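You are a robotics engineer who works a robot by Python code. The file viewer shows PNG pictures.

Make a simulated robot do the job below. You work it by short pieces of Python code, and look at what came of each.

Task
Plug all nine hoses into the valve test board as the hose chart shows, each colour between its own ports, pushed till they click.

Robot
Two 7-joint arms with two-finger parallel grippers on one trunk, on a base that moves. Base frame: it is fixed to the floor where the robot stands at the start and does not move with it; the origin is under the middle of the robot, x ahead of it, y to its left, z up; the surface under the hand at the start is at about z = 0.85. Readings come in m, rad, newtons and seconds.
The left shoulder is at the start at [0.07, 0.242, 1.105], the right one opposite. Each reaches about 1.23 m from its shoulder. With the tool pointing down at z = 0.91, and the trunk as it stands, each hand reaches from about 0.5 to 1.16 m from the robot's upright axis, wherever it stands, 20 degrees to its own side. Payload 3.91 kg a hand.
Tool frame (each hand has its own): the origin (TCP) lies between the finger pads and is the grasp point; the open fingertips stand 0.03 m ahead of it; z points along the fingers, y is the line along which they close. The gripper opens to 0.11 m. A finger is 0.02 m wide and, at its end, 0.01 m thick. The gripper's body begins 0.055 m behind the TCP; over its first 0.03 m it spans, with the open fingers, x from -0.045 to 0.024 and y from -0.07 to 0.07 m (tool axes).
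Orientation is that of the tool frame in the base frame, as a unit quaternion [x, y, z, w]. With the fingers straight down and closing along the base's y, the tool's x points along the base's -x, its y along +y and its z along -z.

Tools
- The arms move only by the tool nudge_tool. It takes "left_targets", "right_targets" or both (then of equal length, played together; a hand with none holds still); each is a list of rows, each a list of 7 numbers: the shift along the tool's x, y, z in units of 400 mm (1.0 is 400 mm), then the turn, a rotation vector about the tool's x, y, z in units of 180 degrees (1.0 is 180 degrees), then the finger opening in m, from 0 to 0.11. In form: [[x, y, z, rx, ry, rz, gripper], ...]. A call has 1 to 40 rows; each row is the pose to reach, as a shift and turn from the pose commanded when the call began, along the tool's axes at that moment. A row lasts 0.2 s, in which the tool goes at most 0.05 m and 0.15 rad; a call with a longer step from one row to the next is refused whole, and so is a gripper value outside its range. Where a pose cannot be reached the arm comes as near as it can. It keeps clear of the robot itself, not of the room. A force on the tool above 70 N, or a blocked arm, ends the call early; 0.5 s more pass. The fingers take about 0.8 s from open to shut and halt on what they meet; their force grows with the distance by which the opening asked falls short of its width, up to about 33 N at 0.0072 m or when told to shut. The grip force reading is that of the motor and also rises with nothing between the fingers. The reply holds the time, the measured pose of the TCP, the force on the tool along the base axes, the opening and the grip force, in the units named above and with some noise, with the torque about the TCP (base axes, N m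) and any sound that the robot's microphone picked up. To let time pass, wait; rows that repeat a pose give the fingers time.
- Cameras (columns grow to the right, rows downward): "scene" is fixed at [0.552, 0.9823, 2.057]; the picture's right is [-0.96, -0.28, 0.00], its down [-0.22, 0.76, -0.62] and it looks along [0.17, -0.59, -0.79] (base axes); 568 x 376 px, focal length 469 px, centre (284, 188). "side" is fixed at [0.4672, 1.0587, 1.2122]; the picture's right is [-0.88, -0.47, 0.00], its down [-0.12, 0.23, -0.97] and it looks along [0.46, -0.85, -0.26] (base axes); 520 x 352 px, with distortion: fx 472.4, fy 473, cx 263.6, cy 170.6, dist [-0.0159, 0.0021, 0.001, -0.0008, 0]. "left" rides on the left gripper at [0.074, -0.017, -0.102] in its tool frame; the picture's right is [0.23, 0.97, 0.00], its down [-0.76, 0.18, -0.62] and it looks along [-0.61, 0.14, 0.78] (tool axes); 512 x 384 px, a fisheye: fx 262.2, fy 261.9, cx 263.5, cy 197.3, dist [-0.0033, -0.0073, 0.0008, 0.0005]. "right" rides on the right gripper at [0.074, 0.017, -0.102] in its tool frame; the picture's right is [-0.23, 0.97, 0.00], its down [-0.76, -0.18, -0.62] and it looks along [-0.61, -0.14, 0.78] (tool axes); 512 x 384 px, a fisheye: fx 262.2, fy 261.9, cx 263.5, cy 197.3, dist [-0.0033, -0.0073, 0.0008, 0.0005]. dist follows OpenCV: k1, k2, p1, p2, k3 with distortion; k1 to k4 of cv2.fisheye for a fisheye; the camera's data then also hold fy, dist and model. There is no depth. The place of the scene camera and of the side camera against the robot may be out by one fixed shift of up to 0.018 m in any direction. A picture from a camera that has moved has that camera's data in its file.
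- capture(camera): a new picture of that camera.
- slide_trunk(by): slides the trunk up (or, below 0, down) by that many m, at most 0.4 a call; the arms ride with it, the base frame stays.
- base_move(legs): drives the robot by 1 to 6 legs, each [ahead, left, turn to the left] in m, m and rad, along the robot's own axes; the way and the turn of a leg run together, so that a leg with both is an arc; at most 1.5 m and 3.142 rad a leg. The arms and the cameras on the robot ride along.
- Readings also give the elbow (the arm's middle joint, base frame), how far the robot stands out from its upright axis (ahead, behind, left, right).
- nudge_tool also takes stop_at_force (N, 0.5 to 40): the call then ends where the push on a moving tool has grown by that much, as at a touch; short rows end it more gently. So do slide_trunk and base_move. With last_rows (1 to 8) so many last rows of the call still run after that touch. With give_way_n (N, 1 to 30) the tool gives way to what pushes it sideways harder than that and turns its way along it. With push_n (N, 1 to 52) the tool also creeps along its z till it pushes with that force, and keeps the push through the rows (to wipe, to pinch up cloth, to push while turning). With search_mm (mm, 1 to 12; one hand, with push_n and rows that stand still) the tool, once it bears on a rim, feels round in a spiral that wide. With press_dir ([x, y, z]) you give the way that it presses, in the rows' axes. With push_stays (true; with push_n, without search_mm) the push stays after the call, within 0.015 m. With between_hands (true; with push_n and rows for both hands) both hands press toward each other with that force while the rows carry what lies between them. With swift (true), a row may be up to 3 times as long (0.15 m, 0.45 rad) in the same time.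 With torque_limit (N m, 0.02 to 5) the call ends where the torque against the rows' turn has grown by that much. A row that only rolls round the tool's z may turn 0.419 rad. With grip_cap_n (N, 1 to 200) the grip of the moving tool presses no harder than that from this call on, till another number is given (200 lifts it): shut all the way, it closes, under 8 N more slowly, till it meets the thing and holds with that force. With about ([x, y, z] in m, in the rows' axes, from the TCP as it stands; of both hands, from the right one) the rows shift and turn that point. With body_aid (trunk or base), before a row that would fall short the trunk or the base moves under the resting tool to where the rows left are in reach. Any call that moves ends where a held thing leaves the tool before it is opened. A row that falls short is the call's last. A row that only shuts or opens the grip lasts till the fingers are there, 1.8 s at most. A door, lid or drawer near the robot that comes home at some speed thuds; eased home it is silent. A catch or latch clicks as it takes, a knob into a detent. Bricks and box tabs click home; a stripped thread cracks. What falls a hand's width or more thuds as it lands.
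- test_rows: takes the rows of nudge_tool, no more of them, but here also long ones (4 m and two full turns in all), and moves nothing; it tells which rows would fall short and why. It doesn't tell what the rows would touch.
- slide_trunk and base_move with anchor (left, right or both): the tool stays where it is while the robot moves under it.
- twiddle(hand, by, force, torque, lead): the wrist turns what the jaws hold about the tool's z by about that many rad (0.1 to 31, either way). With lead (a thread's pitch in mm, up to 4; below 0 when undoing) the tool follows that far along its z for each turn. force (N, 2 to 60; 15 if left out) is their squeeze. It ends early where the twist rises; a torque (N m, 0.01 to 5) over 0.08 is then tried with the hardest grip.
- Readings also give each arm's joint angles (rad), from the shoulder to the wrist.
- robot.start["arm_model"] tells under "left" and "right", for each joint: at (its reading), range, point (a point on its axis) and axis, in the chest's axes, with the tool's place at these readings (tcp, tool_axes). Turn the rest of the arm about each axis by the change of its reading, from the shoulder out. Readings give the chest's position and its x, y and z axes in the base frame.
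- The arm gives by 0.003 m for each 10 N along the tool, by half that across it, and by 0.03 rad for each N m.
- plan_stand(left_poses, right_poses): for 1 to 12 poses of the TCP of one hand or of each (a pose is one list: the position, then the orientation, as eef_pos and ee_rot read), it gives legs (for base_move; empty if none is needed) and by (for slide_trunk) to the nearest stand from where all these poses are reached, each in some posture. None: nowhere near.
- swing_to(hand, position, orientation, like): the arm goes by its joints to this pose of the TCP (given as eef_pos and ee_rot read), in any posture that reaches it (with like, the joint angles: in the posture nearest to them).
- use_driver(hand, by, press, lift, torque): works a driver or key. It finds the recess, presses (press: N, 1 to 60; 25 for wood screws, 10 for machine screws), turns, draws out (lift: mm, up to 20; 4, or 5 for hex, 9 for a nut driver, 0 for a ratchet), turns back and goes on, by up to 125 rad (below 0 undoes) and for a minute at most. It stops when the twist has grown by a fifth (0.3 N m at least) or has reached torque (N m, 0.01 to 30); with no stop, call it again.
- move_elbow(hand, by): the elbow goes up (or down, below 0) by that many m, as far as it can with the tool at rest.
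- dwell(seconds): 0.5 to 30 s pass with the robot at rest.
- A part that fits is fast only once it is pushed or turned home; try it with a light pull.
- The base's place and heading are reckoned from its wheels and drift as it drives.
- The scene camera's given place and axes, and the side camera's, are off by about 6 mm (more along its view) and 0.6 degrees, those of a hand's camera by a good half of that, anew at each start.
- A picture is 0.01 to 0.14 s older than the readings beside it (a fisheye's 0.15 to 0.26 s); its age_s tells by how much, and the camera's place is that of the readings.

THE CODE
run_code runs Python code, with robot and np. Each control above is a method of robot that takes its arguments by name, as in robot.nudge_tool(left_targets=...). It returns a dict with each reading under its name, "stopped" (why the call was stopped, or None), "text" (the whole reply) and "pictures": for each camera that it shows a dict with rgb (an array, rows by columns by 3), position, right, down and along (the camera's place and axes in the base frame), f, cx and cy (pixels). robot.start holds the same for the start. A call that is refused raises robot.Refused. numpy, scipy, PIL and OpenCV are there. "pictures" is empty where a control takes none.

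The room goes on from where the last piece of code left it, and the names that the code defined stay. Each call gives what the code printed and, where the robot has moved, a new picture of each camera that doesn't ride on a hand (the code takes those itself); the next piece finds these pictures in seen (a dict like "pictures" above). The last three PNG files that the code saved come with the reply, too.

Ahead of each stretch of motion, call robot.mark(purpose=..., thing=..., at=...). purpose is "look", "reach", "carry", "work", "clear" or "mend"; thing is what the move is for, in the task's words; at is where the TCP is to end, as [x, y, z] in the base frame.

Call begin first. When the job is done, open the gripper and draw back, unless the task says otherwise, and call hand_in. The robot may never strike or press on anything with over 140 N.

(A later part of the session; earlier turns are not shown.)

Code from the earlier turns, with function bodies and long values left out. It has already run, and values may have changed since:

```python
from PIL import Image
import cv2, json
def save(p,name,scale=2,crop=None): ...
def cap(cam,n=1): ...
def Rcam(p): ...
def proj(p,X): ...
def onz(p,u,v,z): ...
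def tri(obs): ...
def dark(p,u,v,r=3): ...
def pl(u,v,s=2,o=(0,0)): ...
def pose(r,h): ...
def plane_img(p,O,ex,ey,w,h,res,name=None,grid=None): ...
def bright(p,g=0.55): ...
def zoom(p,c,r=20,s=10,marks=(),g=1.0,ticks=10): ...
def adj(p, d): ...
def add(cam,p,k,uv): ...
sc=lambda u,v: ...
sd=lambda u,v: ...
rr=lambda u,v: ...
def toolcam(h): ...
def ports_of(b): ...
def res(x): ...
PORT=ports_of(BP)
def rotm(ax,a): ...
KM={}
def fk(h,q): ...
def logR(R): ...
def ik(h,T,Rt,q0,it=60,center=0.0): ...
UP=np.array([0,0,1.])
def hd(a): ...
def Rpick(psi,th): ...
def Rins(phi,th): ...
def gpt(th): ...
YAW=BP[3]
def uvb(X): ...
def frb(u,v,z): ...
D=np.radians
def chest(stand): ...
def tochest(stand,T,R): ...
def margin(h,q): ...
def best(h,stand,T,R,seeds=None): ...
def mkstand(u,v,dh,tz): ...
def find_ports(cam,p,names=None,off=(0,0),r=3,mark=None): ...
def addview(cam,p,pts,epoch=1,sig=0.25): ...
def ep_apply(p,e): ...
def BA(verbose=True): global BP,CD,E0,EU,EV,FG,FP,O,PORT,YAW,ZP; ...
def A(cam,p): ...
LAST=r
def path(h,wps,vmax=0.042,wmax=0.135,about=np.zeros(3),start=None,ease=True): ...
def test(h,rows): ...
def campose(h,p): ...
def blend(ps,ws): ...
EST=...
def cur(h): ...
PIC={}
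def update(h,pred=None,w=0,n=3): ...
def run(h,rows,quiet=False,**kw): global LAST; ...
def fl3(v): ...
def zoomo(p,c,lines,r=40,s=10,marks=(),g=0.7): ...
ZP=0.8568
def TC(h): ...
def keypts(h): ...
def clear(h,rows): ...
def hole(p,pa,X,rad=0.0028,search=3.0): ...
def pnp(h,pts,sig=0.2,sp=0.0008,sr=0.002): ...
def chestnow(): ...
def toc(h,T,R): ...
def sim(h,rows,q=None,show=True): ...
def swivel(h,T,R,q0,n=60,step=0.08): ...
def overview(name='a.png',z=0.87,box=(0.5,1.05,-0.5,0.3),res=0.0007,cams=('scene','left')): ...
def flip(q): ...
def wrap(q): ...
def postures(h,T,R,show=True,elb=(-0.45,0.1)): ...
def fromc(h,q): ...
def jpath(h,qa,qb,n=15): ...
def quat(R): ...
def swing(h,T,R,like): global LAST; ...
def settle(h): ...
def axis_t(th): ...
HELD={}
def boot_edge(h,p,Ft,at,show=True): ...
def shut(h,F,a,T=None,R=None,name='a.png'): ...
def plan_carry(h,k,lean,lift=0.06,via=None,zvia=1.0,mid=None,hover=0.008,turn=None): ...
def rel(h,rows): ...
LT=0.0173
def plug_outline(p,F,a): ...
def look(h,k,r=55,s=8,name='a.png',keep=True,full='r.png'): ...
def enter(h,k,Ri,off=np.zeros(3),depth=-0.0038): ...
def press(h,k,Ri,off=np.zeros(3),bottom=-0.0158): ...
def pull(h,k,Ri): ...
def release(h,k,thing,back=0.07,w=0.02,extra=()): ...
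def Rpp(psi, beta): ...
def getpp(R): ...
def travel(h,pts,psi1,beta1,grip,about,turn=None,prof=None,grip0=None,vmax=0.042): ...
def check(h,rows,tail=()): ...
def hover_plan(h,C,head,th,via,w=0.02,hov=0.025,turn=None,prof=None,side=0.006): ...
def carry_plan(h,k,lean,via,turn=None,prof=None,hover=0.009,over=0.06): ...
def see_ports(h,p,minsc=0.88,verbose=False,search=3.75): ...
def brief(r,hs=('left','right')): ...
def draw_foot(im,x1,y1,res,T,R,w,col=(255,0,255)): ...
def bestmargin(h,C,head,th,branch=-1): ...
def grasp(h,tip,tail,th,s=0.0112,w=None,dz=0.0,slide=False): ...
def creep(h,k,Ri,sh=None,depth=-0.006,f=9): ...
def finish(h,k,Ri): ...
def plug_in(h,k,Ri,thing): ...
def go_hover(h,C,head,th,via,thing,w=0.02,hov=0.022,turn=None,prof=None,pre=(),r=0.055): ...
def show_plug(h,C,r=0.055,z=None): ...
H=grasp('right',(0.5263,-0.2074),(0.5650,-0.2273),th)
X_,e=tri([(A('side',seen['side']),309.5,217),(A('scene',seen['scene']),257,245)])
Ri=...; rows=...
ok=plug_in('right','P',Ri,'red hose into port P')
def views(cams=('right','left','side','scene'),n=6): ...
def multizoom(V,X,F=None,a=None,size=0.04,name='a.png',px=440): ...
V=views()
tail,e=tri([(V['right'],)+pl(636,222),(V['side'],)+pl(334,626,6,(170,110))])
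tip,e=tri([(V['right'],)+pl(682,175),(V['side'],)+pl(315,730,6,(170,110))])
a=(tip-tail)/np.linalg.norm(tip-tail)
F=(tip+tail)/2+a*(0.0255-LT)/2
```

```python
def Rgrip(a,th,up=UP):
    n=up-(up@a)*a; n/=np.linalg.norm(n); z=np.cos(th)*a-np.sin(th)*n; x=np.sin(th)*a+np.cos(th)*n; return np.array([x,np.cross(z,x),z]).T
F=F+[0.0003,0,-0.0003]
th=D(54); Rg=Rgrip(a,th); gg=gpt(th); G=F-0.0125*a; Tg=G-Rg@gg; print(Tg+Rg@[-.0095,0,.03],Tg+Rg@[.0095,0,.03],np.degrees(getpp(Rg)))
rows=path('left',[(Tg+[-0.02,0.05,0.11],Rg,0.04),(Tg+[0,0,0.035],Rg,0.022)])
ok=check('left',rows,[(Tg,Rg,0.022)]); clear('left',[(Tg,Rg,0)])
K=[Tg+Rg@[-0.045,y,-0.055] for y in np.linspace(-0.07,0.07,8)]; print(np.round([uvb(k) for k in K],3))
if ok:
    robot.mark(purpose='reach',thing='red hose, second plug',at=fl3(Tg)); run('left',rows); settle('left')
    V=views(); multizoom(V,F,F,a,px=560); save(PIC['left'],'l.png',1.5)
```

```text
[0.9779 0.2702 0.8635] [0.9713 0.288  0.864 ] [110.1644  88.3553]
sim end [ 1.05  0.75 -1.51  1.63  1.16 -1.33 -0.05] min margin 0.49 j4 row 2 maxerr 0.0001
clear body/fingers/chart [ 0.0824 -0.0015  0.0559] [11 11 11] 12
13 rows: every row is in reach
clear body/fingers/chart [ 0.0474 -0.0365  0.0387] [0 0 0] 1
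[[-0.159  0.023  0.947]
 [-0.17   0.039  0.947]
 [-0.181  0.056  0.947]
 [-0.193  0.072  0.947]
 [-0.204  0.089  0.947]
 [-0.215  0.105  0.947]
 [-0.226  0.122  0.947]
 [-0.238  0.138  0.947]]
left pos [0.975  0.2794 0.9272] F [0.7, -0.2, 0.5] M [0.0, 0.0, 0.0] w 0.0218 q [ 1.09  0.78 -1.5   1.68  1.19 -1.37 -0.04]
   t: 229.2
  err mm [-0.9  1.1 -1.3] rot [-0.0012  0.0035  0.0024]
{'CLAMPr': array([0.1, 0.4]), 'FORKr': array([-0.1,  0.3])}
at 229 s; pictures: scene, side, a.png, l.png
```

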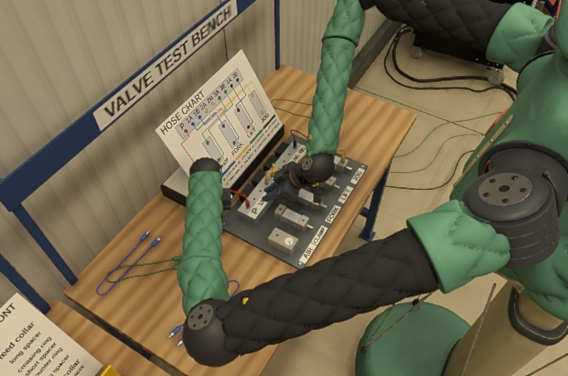

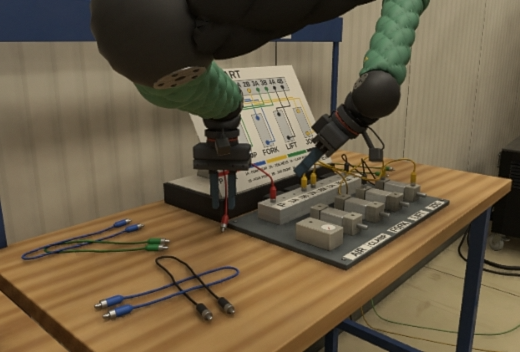

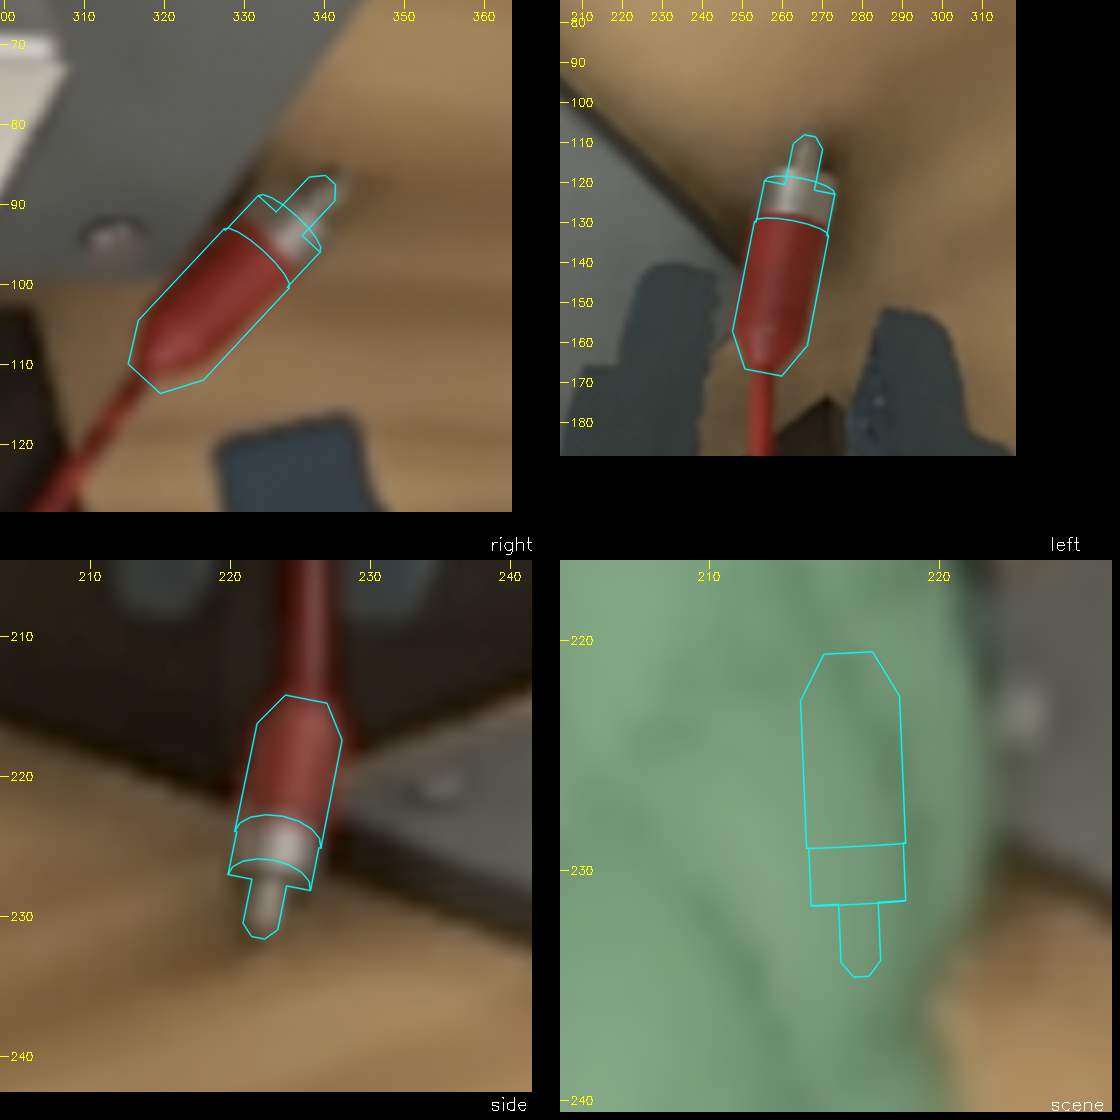

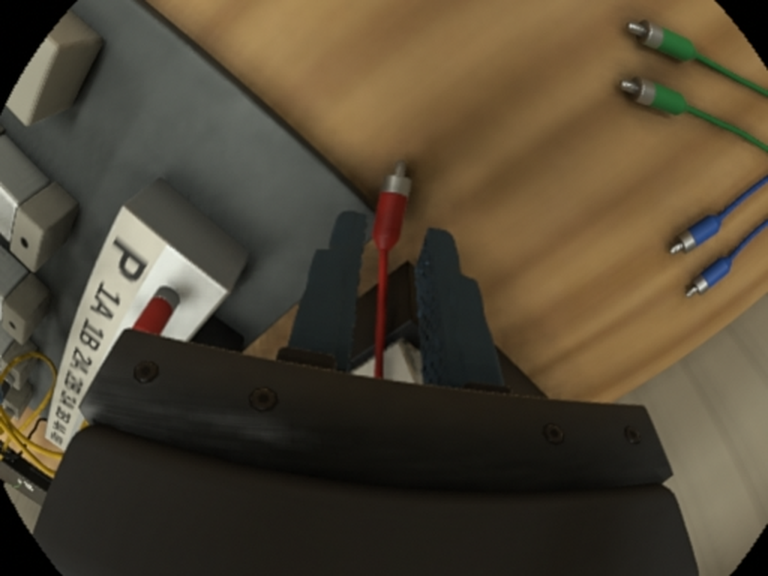

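```python
F=F+0.0008*a; G=F-0.0125*a; Tg=G-Rg@gg+[0,0,0.0003]
rows=path('left',[(Tg+[0,0,0.01],Rg,0.022),(Tg,Rg,0.022)],vmax=0.005)
run('left',rows,stop_at_force=4); settle('left')
V=views(('right','left','side')); multizoom(V,F,F,a,px=520,name='b.png')
if not LAST['stopped']:
    shut('left',F,a); H=HELD['left']; H['tip']=H['Ft']+LT*H['at']; T,R=cur('left')
    V=views(('right','left','side')); multizoom(V,F,T+R@H['Ft'],R@H['at'],px=520,name='c.png')
```

```text
left pos [0.976  0.2792 0.8946] F [0.6, -0.6, 0.2] M [0.0, -0.03, 0.02] w 0.0218 q [ 1.05  0.76 -1.5   1.64  1.16 -1.34 -0.05]
   t: 231.3
  err mm [ 1.3 -0.1  1.1] rot [-0.0015  0.002   0.003 ]
{}
left pos [0.9761 0.2796 0.8949] F [-0.2, -0.4, -0.9] M [0.01, 0.03, -0.05] w 0.0114 q [ 1.05  0.76 -1.5   1.64  1.15 -1.34 -0.04]
   t: 232.1
  err mm [0.2 0.3 0.9] rot [ 0.0017 -0.0051  0.0019]
{}
ds 0.0013 axis over low corner 0.0046 edge ahead of low corner 0.0145
at 232 s; pictures: scene, side, b.png, a.png, c.png
```

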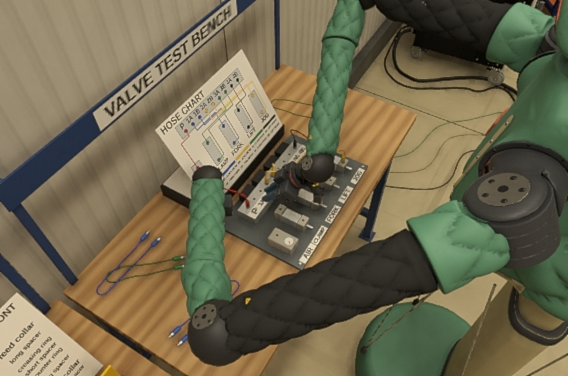

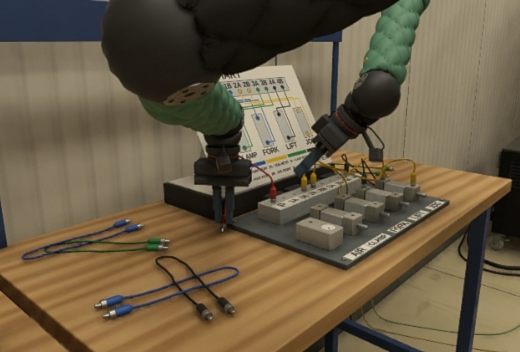

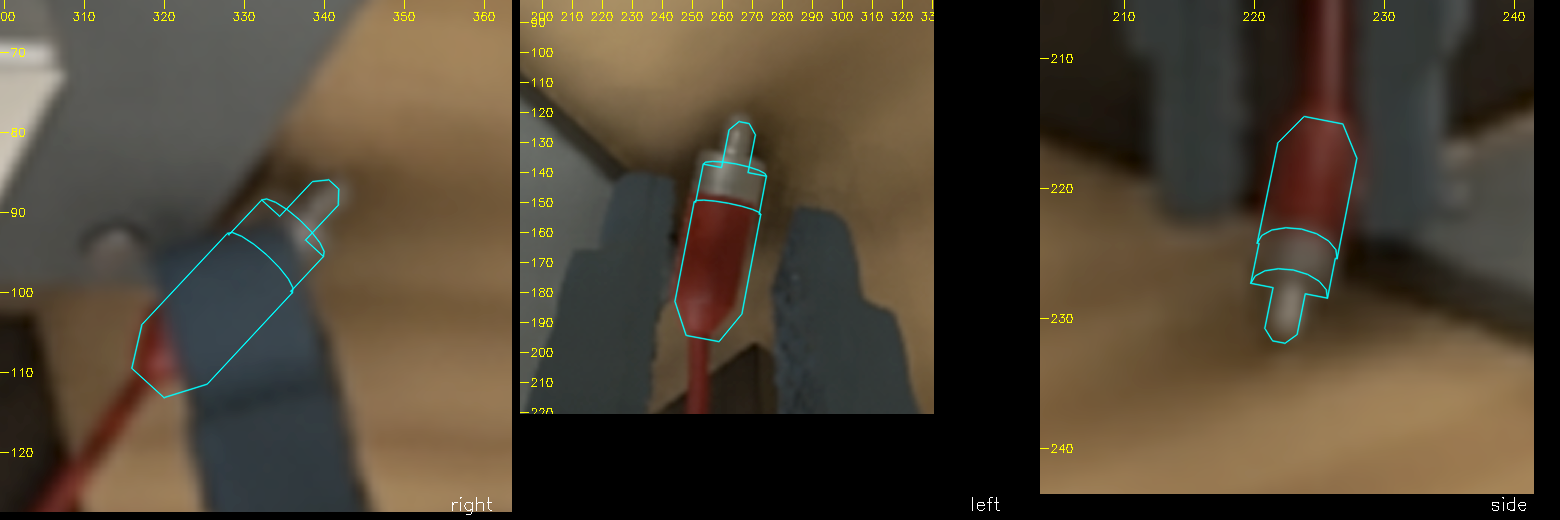

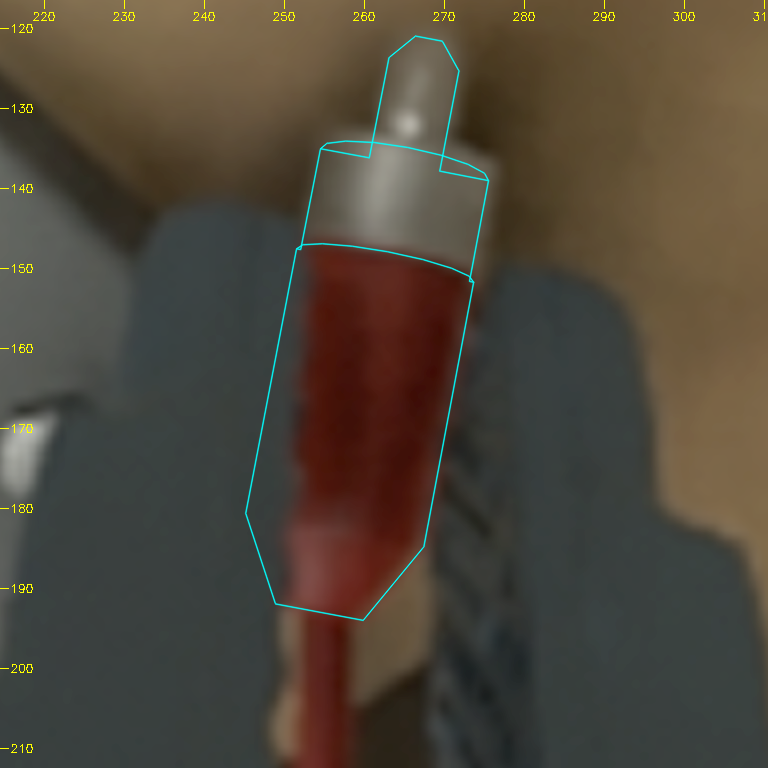

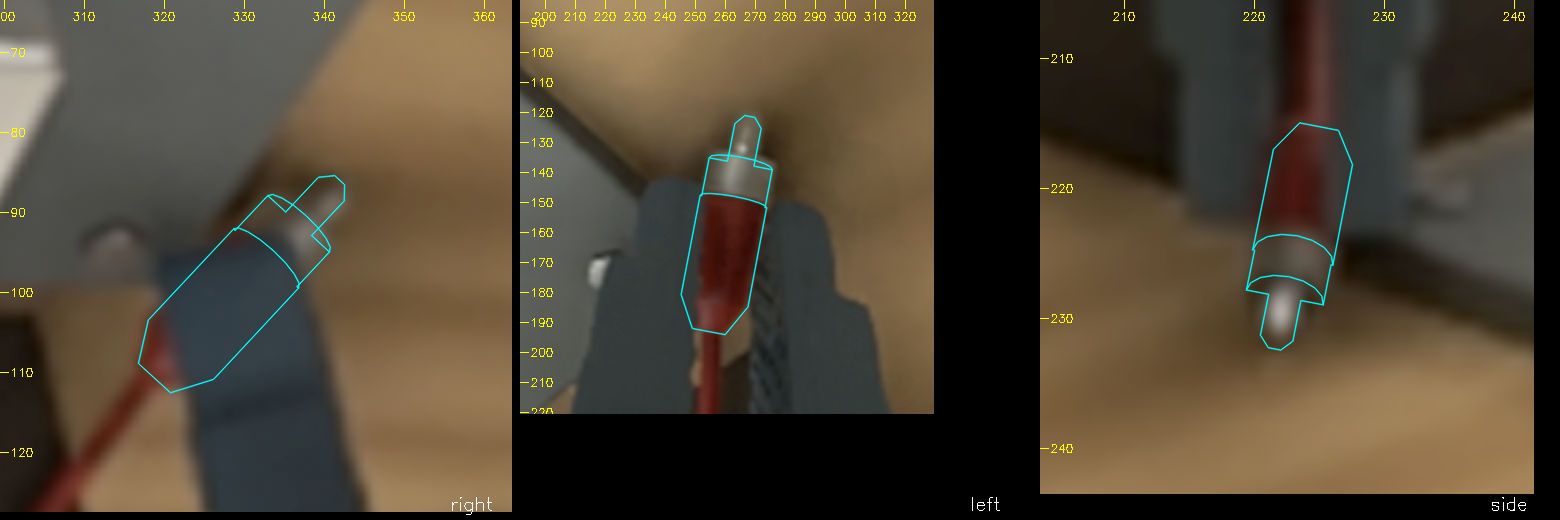

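```python
pr=views(('right',),n=12)['right']; T,R=cur('left')
def finger_lines(p,T,R,w,s):
    out=[]
    for y in (w/2+0.0012,):
        out.append(proj(p,T+np.array([[-.0095,s*y,0.005],[-.0095,s*y,0.0294],[.0095,s*y,0.0294],[.0095,s*y,0.005]])@R.T))
    y=w/2+0.0095; out.append(proj(p,T+np.array([[-.0095,s*y,0.005],[-.0095,s*y,0.0285],[.0095,s*y,0.0285],[.0095,s*y,0.005]])@R.T))
    return out
s=np.sign((pr['position']-T)@R[:,1])
im1=zoomo(pr,(330,100),[],r=20,s=20,g=0.6)
im2=zoomo(pr,(330,100),finger_lines(pr,T,R,0.0114,s)+plug_outline(pr,T+R@H['Ft'],R@H['at']),r=20,s=20,g=0.6)
Image.fromarray(np.hstack([im1,im2])).save('a.png')
```

```text
at 232 s; pictures: a.png
```

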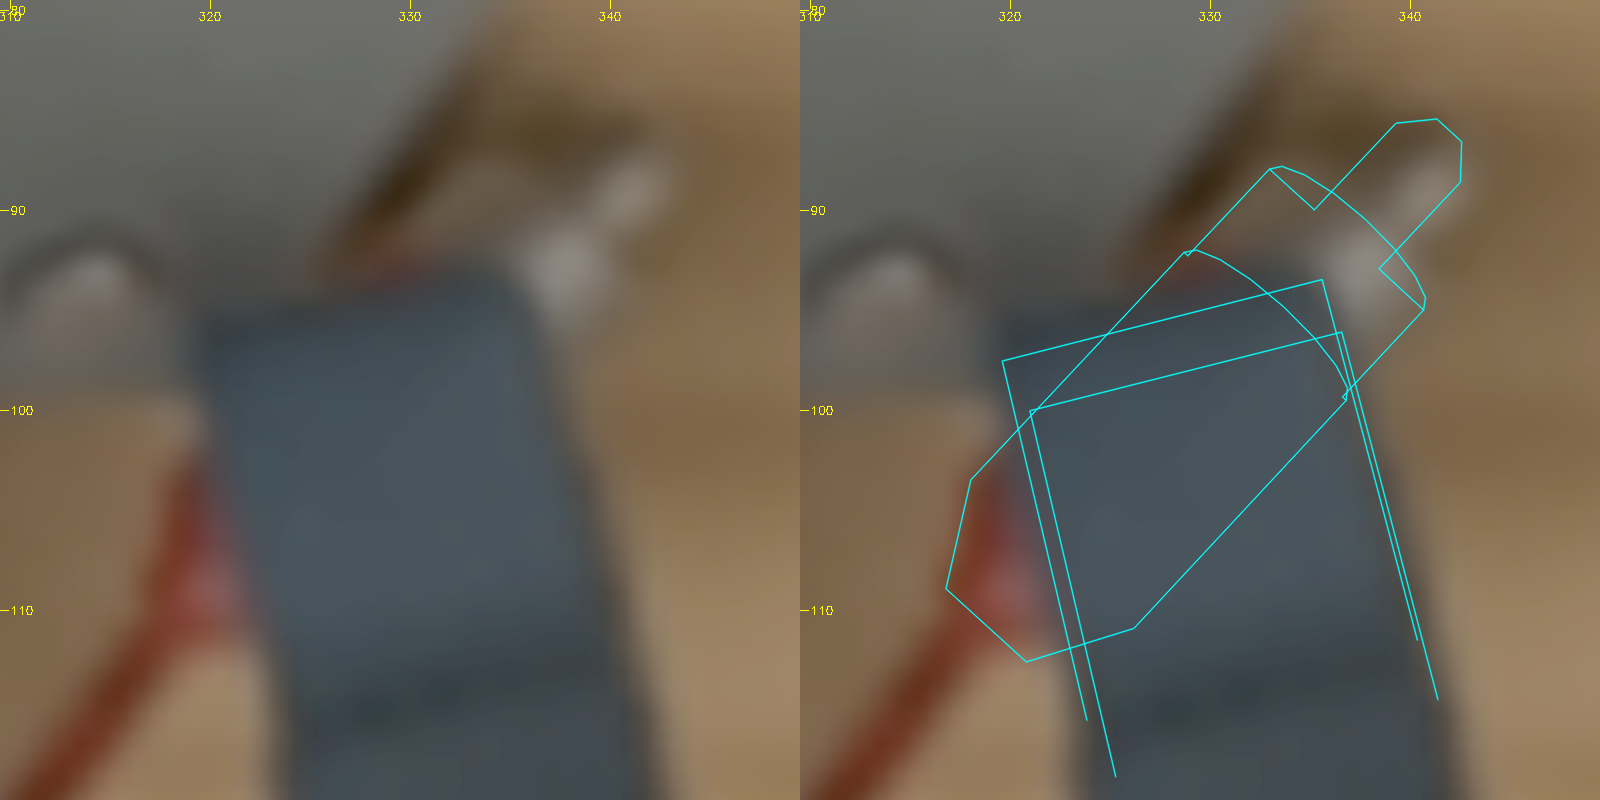

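```python
def reset_held(h,dn=0,dth=0,ds=0):
    H=HELD[h]; at=H['at']; nrm=np.array([at[2],0,-at[0]]); H['th']+=dth; H['at']=axis_t(H['th']); H['Ft']=H['Ft']+dn*nrm+ds*at; H['tip']=H['Ft']+LT*H['at']
    H['Ft']=H['Ft']+0*at
reset_held('left',0.0012,D(1.7))
ds=boot_edge('left',cap('left',4),H['Ft'],H['at']); reset_held('left',ds=ds); print(ds,np.degrees(H['th']))
T,R=cur('right')
rows=travel('right',[T+[-0.01,0,0.07],frb(0.05,-0.15,1.11),frb(0.20,-0.17,1.12)],D(240),D(125),0.02,np.zeros(3),prof=[0.05,0.6,1])
if check('right',rows):
    robot.mark(purpose='clear',thing='red hose, making room at AIR',at=fl3(rows[-1][0])); run('right',rows); settle('right')
    def carry_plan(h,k,lean,via,turn=None,prof=None,hover=0.009,over=0.06):
        H=HELD[h]; X=PORT[k]; psi=YAW+D(lean)+np.pi; Ri=Rins(YAW+D(lean),H['th']); T,R=cur(h); p0=T+R@H['tip']
        pts=[p0+v if abs(v[2])<0.5 else v for v in map(np.array,via)]+[X+[0,0,over],X+[0,0,hover]]
        rows=travel(h,pts,psi,H['th']+np.pi/2,0,H['tip'],turn,prof)
        ok=check(h,rows,[(X+[0,0,z]-Ri@H['tip'],Ri,0) for z in (0,-0.008,-0.017)]); return rows,Ri,ok
    rows,Ri,ok=carry_plan('left','AIR',-50,[(-0.015,0.01,0.04),frb(-0.235,-0.06,0.945)],prof=[0.1,0.7,1,1],over=0.045)
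    clear('left',[(PORT['AIR']-[0,0,0.01]-Ri@H['tip'],Ri,0)])
```

```text
1.5612511283791264e-17 55.717442682959884
yaw 54 pitch -7
sim end [ 2.07  1.06 -2.57  2.38  1.34 -0.41 -0.03] min margin 0.00 j3 row 11 maxerr 0.0001
clear body/fingers/chart [0.1234 0.0824 0.154 ] [0 0 0] 12
12 rows: every row is in reach
right pos [ 0.6534 -0.0933  1.1205] F [0.4, 0.2, 0.5] M [0.03, -0.04, 0.02] w 0.0203 q [ 1.76  1.18 -2.19  2.38  1.35 -0.6  -0.11]
   t: 235.7
  err mm [ 1.8 -1.1  0.3] rot [ 0.0008 -0.0046 -0.0021]
pnp n 10 d mm [ 0.4 -0.6  0.4] rot [0.008  0.0001 0.0008] rms 0.09 max 0.20
yaw 6 pitch 57
sim end [ 0.43  1.12 -1.19  2.14  0.33 -0.34  0.55] min margin 0.27 j4 row 8 maxerr 0.0002
clear body/fingers/chart [0.0672 0.0229 0.0709] [ 0 10  0] 11
14 rows: every row is in reach
clear body/fingers/chart [0.0534 0.0039 0.1791] [0 0 0] 1
at 236 s; pictures: scene, side
```

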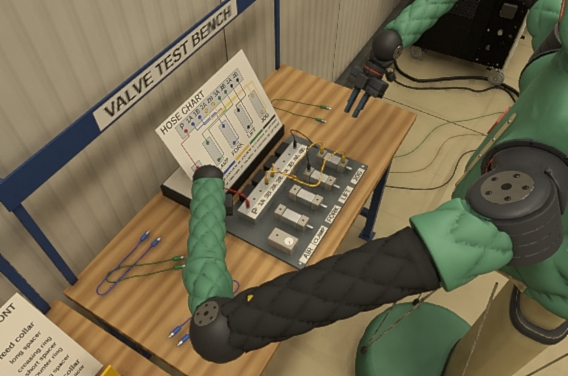

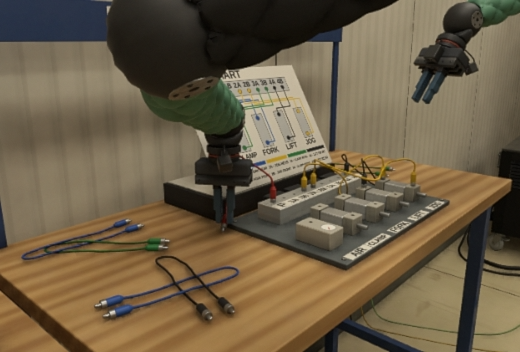

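```python
import inspect
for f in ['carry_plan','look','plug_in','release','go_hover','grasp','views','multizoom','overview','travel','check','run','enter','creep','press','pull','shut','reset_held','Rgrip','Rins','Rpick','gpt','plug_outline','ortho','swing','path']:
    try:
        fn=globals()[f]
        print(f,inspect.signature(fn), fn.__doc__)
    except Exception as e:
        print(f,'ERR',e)
print(len(rows),ok,cur('left'))
print(HELD)
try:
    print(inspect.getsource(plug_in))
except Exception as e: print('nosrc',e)
```

```text
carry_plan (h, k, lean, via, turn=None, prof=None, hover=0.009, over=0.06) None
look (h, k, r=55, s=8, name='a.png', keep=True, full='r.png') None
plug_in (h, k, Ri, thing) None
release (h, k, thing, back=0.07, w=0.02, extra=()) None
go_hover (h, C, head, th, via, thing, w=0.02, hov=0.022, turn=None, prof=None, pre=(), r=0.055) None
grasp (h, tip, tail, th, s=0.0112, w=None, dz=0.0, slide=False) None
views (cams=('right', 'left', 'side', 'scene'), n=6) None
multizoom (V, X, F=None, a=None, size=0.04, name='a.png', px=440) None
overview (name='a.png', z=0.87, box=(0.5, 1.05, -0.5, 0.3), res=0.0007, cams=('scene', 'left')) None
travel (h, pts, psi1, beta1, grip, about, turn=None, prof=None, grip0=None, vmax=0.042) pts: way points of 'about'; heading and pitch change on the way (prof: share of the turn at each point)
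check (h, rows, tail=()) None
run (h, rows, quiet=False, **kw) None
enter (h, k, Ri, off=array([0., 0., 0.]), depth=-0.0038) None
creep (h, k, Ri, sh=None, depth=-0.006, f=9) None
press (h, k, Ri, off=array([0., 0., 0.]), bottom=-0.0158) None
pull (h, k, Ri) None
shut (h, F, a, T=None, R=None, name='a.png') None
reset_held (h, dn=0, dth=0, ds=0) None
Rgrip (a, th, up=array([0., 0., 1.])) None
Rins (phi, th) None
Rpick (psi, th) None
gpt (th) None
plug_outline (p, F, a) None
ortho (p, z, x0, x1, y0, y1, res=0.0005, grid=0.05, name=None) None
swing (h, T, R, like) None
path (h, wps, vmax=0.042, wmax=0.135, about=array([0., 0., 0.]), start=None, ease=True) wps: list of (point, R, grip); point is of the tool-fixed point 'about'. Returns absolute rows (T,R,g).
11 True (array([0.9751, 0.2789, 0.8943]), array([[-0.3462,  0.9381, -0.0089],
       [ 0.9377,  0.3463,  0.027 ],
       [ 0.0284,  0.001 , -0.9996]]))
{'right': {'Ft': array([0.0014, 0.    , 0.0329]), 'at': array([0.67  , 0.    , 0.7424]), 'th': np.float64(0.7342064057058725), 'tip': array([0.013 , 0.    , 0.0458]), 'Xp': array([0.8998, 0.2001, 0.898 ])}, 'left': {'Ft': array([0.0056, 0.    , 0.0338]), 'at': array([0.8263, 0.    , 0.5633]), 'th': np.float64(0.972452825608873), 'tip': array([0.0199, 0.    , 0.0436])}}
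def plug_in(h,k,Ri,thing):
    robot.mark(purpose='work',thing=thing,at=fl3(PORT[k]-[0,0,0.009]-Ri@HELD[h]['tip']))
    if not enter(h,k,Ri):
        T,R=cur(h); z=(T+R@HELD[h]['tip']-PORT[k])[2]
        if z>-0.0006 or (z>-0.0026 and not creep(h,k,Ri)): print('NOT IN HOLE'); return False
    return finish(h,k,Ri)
at 236 s; pictures: none, as the robot has not moved
```

```python
thing='red hose, second plug into AIR'
robot.mark(purpose='carry',thing=thing,at=fl3(PORT['AIR']+[0,0,0.009]-Ri@HELD['left']['tip']))
run('left',rows); settle('left'); look('left','AIR')
V=views(); T,R=EST['left']; H=HELD['left']
multizoom(V,PORT['AIR']+[0,0,0.01],T+R@H['Ft'],R@H['at'],size=0.035,name='b.png')
```

```text
left pos [0.7766 0.2916 0.948 ] F [-0.9, -0.6, -1.6] M [-0.01, -0.01, -0.04] w 0.0114 q [ 0.47  1.13 -1.2   2.18  0.39 -0.37  0.53]
   t: 239.0
  err mm [ 3.3 -2.6 -0.8] rot [0.0023 0.0048 0.0011]
{'CLAMPf': array([0., 0.]), 'AIR': array([0.3, 0.1])}
{'CLAMPf': array([0., 0.]), 'AIR': array([0.3, 0.1])}
pnp n 2 d mm [-0.  -0.3 -0.1] rot [-0.0002  0.0001  0.0003] rms 0.02 max 0.03
tip mm [ 3.1 -2.8  8. ]
at 239 s; pictures: scene, side, a.png, r.png, b.png
```

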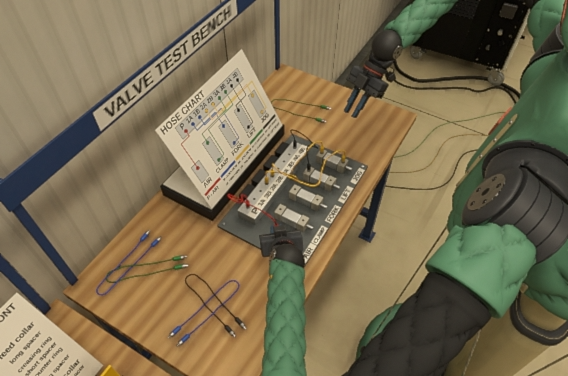

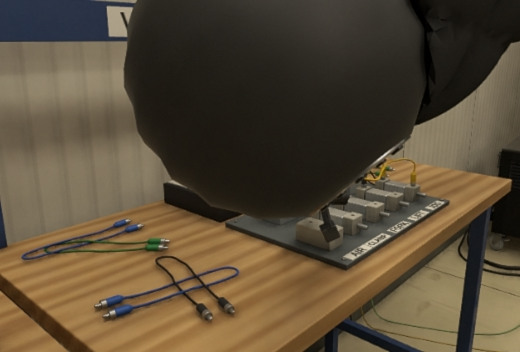

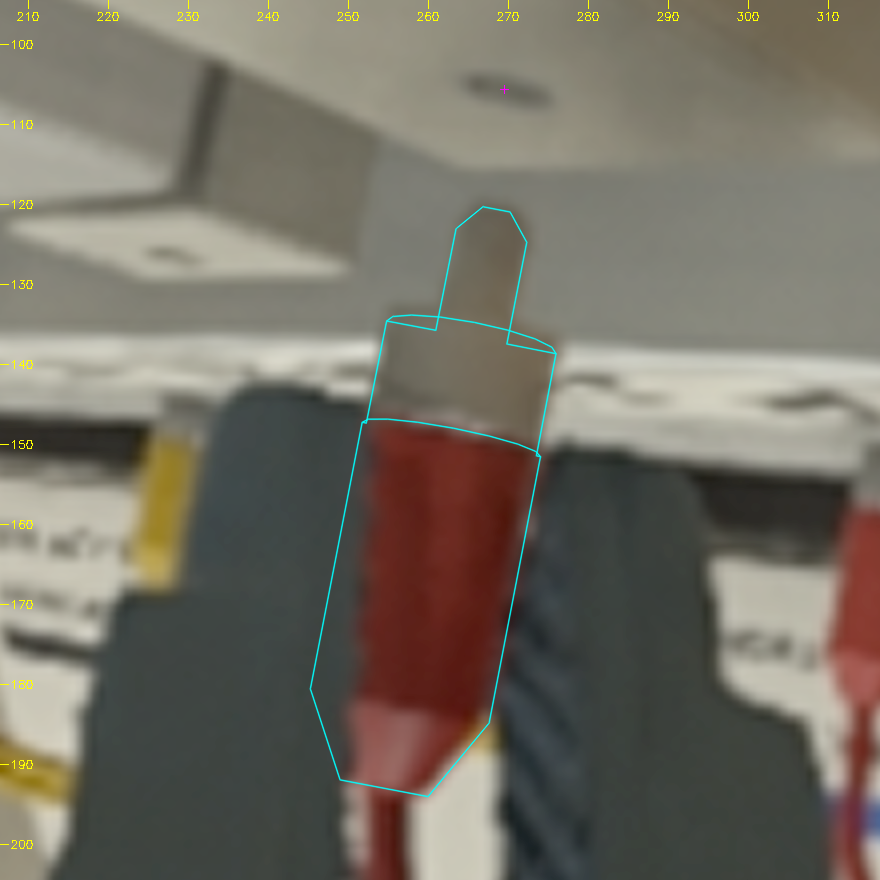

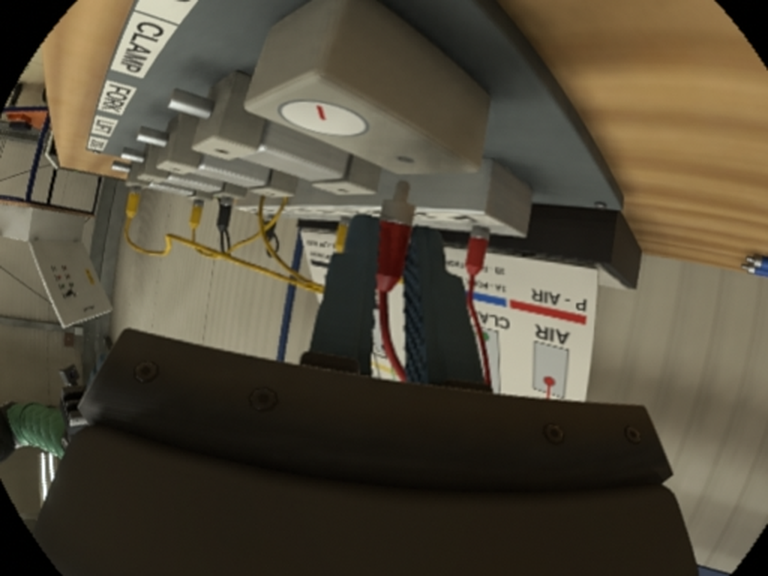

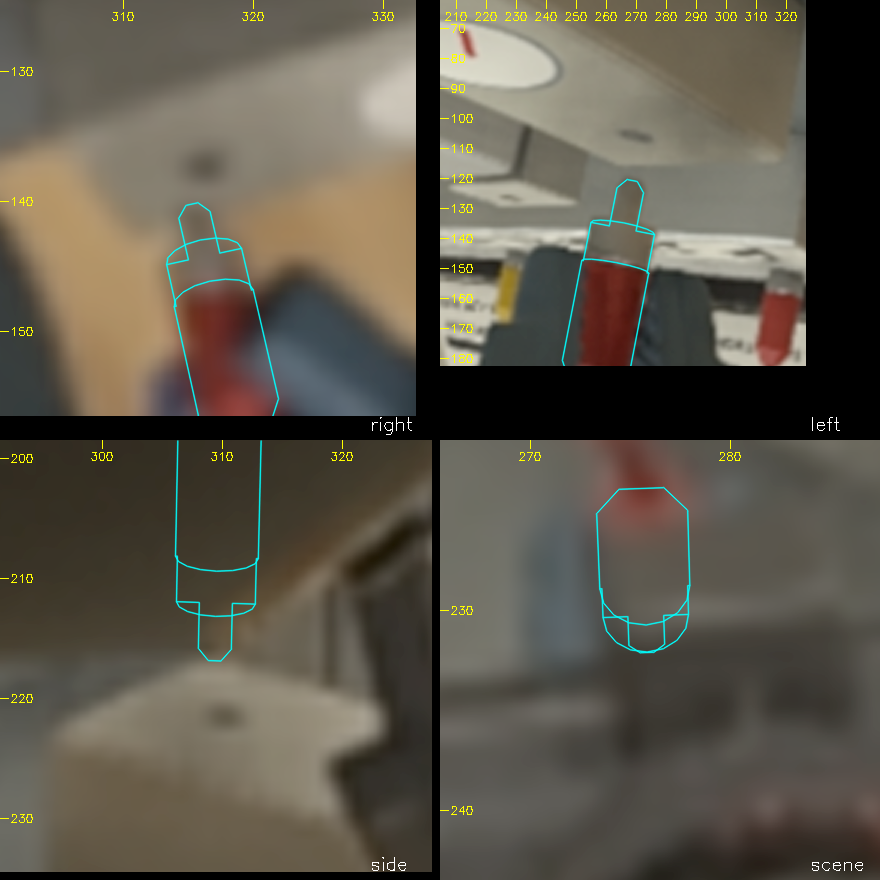

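```python
r=plug_in('left','AIR',Ri,thing); print(r)
```

```text
left pos [0.7708 0.2965 0.9372] F [1.5, 1.2, 4.1] M [-0.08, -0.05, 0.02] w 0.0114 q [ 0.42  1.13 -1.17  2.17  0.34 -0.34  0.55]
   t: 241.0
  err mm [-1.3  1.9  1.6] rot [-0.008  -0.0088  0.0018]
{'CLAMPf': array([ 0.7, -2. ])}
tip mm [-0.3  0.5 -3.2]
left pos [0.7729 0.2958 0.9305] F [1.0, 2.1, 20.9] M [-0.36, -0.25, 0.06] w 0.0114 q [ 0.42  1.12 -1.17  2.15  0.34 -0.32  0.54]
   t: 242.7 ; heard: snap
  err mm [-0.9  0.8  7.2] rot [-0.0133 -0.0118 -0.0017]
{}
tip mm [-0.5  1.  -8.2]
left pos [0.7736 0.2947 0.9302] F [3.7, -3.8, -8.7] M [0.06, -0.05, 0.06] w 0.0114 q [ 0.44  1.13 -1.19  2.16  0.36 -0.35  0.53]
   t: 243.6
  err mm [ 0.2 -0.3 -3.6] rot [ 0.0057  0.0013 -0.0007]
{}
tip mm [ 0.1  0.7 -9.2]
HOLDS AIR
True
at 244 s; pictures: scene, side, a.png
```

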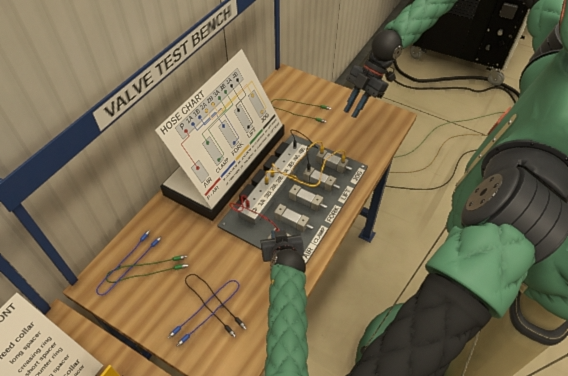

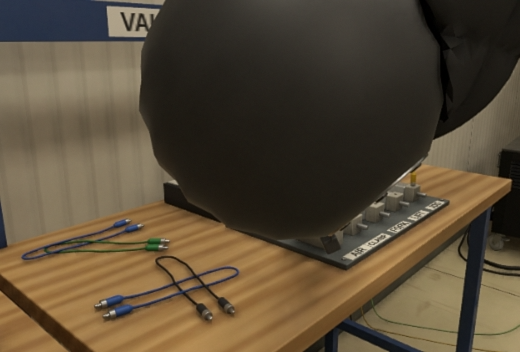

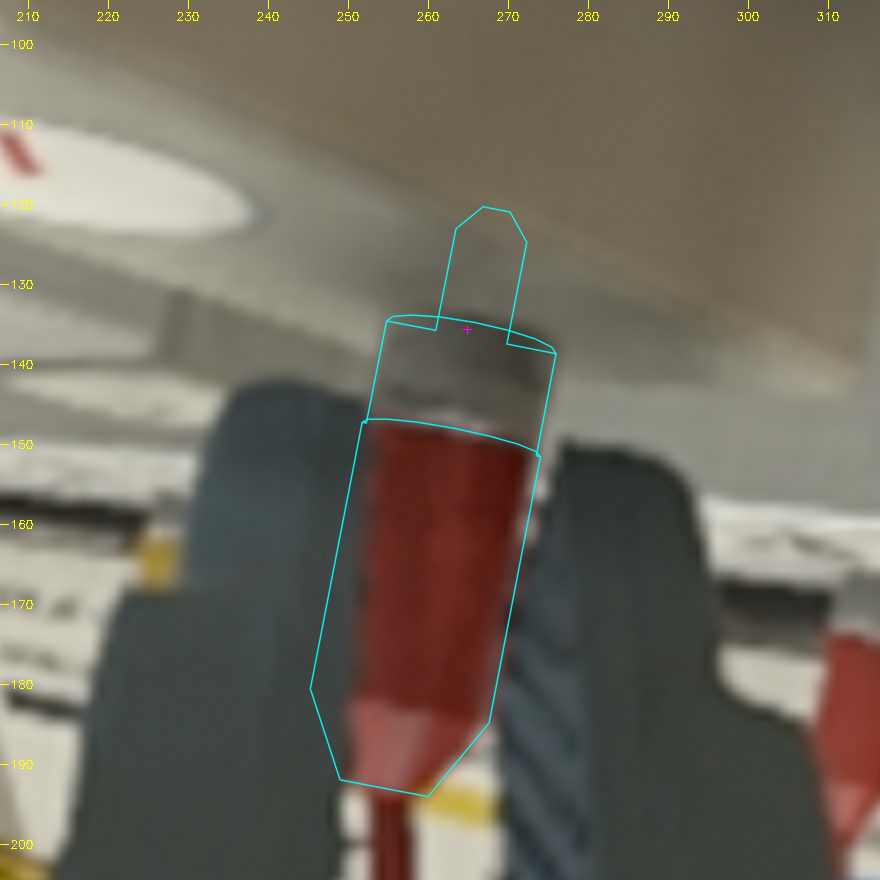

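```python
release('left','AIR',thing,back=0.07)
overview('a.png',z=0.853,box=(0.75,1.3,0.25,0.7),res=0.0006,cams=('scene',))
```

```text
left pos [0.7459 0.3489 0.9723] F [-0.4, 0.3, 0.0] M [0.0, 0.03, -0.01] w 0.0198 q [ 0.38  1.28 -1.15  2.26  0.35 -0.3   0.57]
   t: 245.9
  err mm [-2.4  2.2  3.4] rot [ 0.0001 -0.0003  0.0005]
{'CLAMPr': array([-0.3, -0.7]), 'CLAMPf': array([-0.4, -0.8])}
at 246 s; pictures: scene, side, a.png
```

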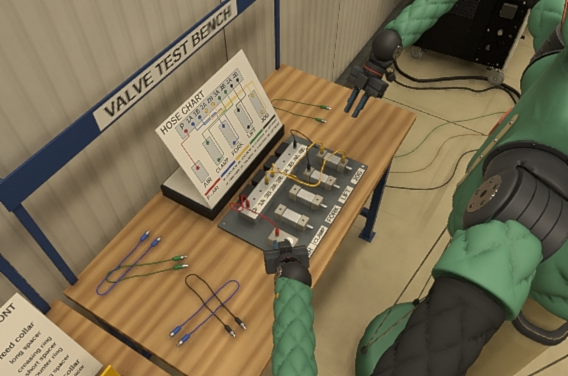

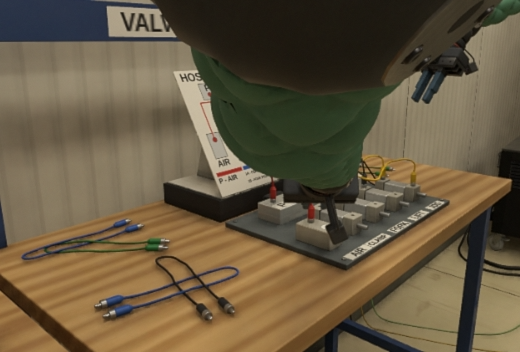

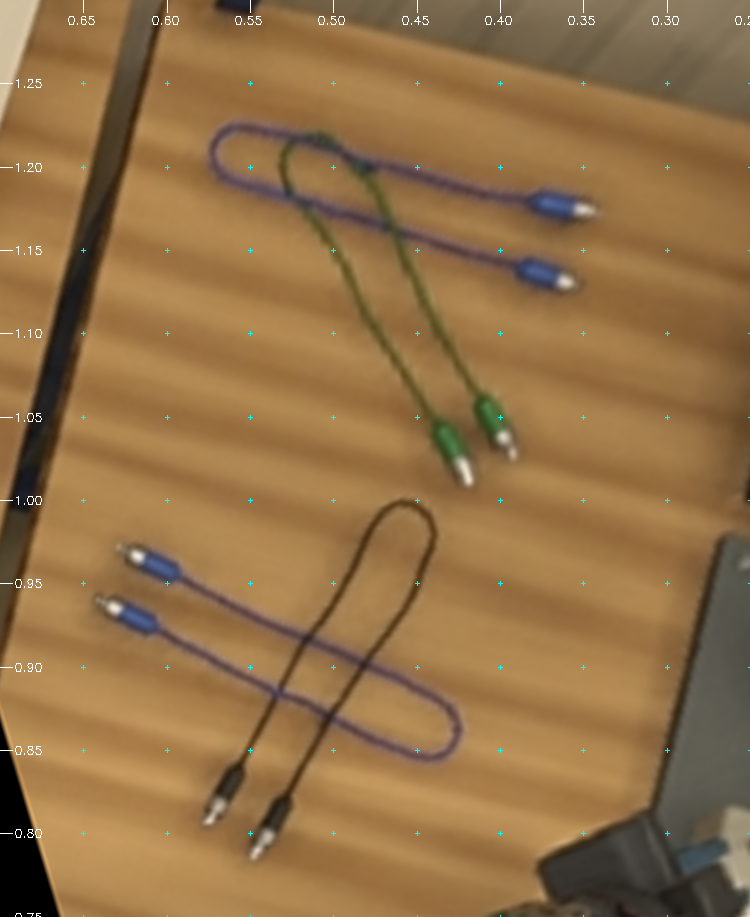

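```python
for n,p in dict(B2a=(1.176,0.368),B2b=(1.136,0.377),loop=(1.21,0.57),G1a=(1.051,0.407),K1b=(0.812,0.533),B1a=(0.96,0.603),post=(1.30,0.56)).items(): print(n,np.round(uvb(np.r_[p,0.85]),3))
th=D(45); gg=gpt(th); T,R=cur('left'); p0=T+R@gg; print(p0,np.degrees(getpp(R)))
for turn in (1,-1):
    rows,ok,at_=hover_plan('left',(1.176,0.368),263,th,[p0+[0.02,0.05,0.05],np.array([1.0,0.43,1.02])],turn=turn,prof=[0.05,0.65,1,1],hov=0.022)
    print(turn,ok,len(rows))
```

```text
B2a [-0.372  0.228  0.85 ]
B2b [-0.371  0.187  0.85 ]
loop [-0.577  0.212  0.85 ]
G1a [-0.38   0.097  0.85 ]
K1b [-0.445 -0.165  0.85 ]
B1a [-0.548 -0.038  0.85 ]
post [-0.589  0.302  0.85 ]
[0.7562 0.3263 0.962 ] [116.0577 145.3953]
yaw 147 pitch -100
sim end [ 0.77  0.55 -0.64  0.85  1.61 -1.34  1.57] min margin 0.17 j4 row 3 maxerr 0.0002
clear body/fingers/chart [0.0588 0.0235 0.3392] [26 26  0] 27
28 rows: every row is in reach
1 True 27
yaw -213 pitch -100
sim end [ 1.39  0.6  -2.32  0.85 -0.02  0.94 -2.02] min margin 0.00 j3 row 24 maxerr 0.1004
clear body/fingers/chart [0.0588 0.0235 0.3417] [33 33  0] 34
35 rows: left hand would fall short: row 25, 26, 27, 28, 29, 30, 31, 32, 33, 34, 35 (row 25: joint 7 at its end (1 is at the shoulder); short by 0.008 m and 0.052 rad; another posture of the arm reaches the last pose; with body_aid the robot looks for a place from which the rows are in reach)
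-1 False 34
at 246 s; pictures: scene, side
```

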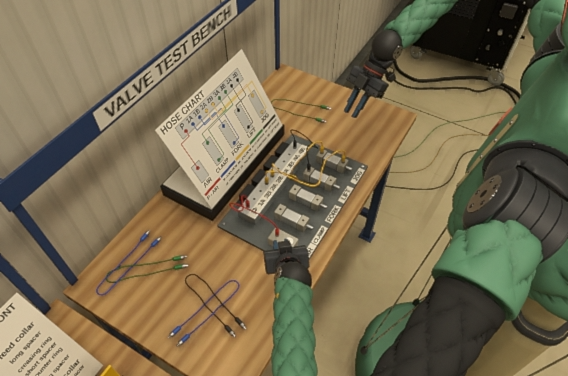

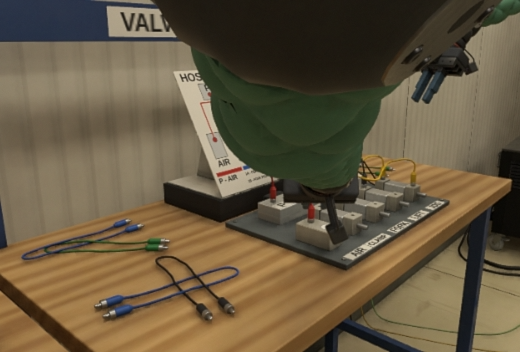

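```python
rows,ok,at_=hover_plan('left',(1.176,0.368),263,th,[p0+[0.02,0.05,0.05],np.array([1.0,0.43,1.02])],turn=1,prof=[0.05,0.65,1,1],hov=0.022)
Q,M,E=sim('left',rows)
def links(h,q):
    p,R,pts,axs=fk(h,q); bx,by,hh=LAST['robot x, y, heading']; c=np.array(LAST['chest position']); Rz=rotm(UP,hh); Rc=Rz@rotm([0,1,0],0.017); c=c+Rz@[0.009,0,0]
    return np.array([c+Rc@x for x in list(pts)+[p]])
for i in (15,20,len(rows)-1): print(np.round([uvb(x) for x in links('left',Q[i])[3:]],3))
p=cap('scene',4); save(p,'a.png',2.2); p2=cap('side',4); save(p2,'b.png',2)
```

```text
yaw 147 pitch -100
sim end [ 0.77  0.55 -0.64  0.85  1.61 -1.34  1.57] min margin 0.17 j4 row 3 maxerr 0.0002
clear body/fingers/chart [0.0588 0.0235 0.3392] [26 26  0] 27
28 rows: every row is in reach
sim end [ 0.77  0.57 -0.64  0.9   1.62 -1.35  1.61] min margin 0.17 j4 row 3 maxerr 0.0002
[[-0.673 -0.375  1.218]
 [-0.605 -0.226  1.213]
 [-0.405  0.047  1.235]
 [-0.4    0.043  1.181]
 [-0.386  0.031  1.047]]
[[-0.599 -0.315  1.171]
 [-0.58  -0.153  1.155]
 [-0.475  0.17   1.164]
 [-0.45   0.162  1.116]
 [-0.388  0.144  0.997]]
[[-0.523 -0.283  1.125]
 [-0.54  -0.126  1.08 ]
 [-0.52   0.21   1.036]
 [-0.481  0.215  0.997]
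 [-0.387  0.226  0.902]]
at 246 s; pictures: scene, side, a.png, b.png
```

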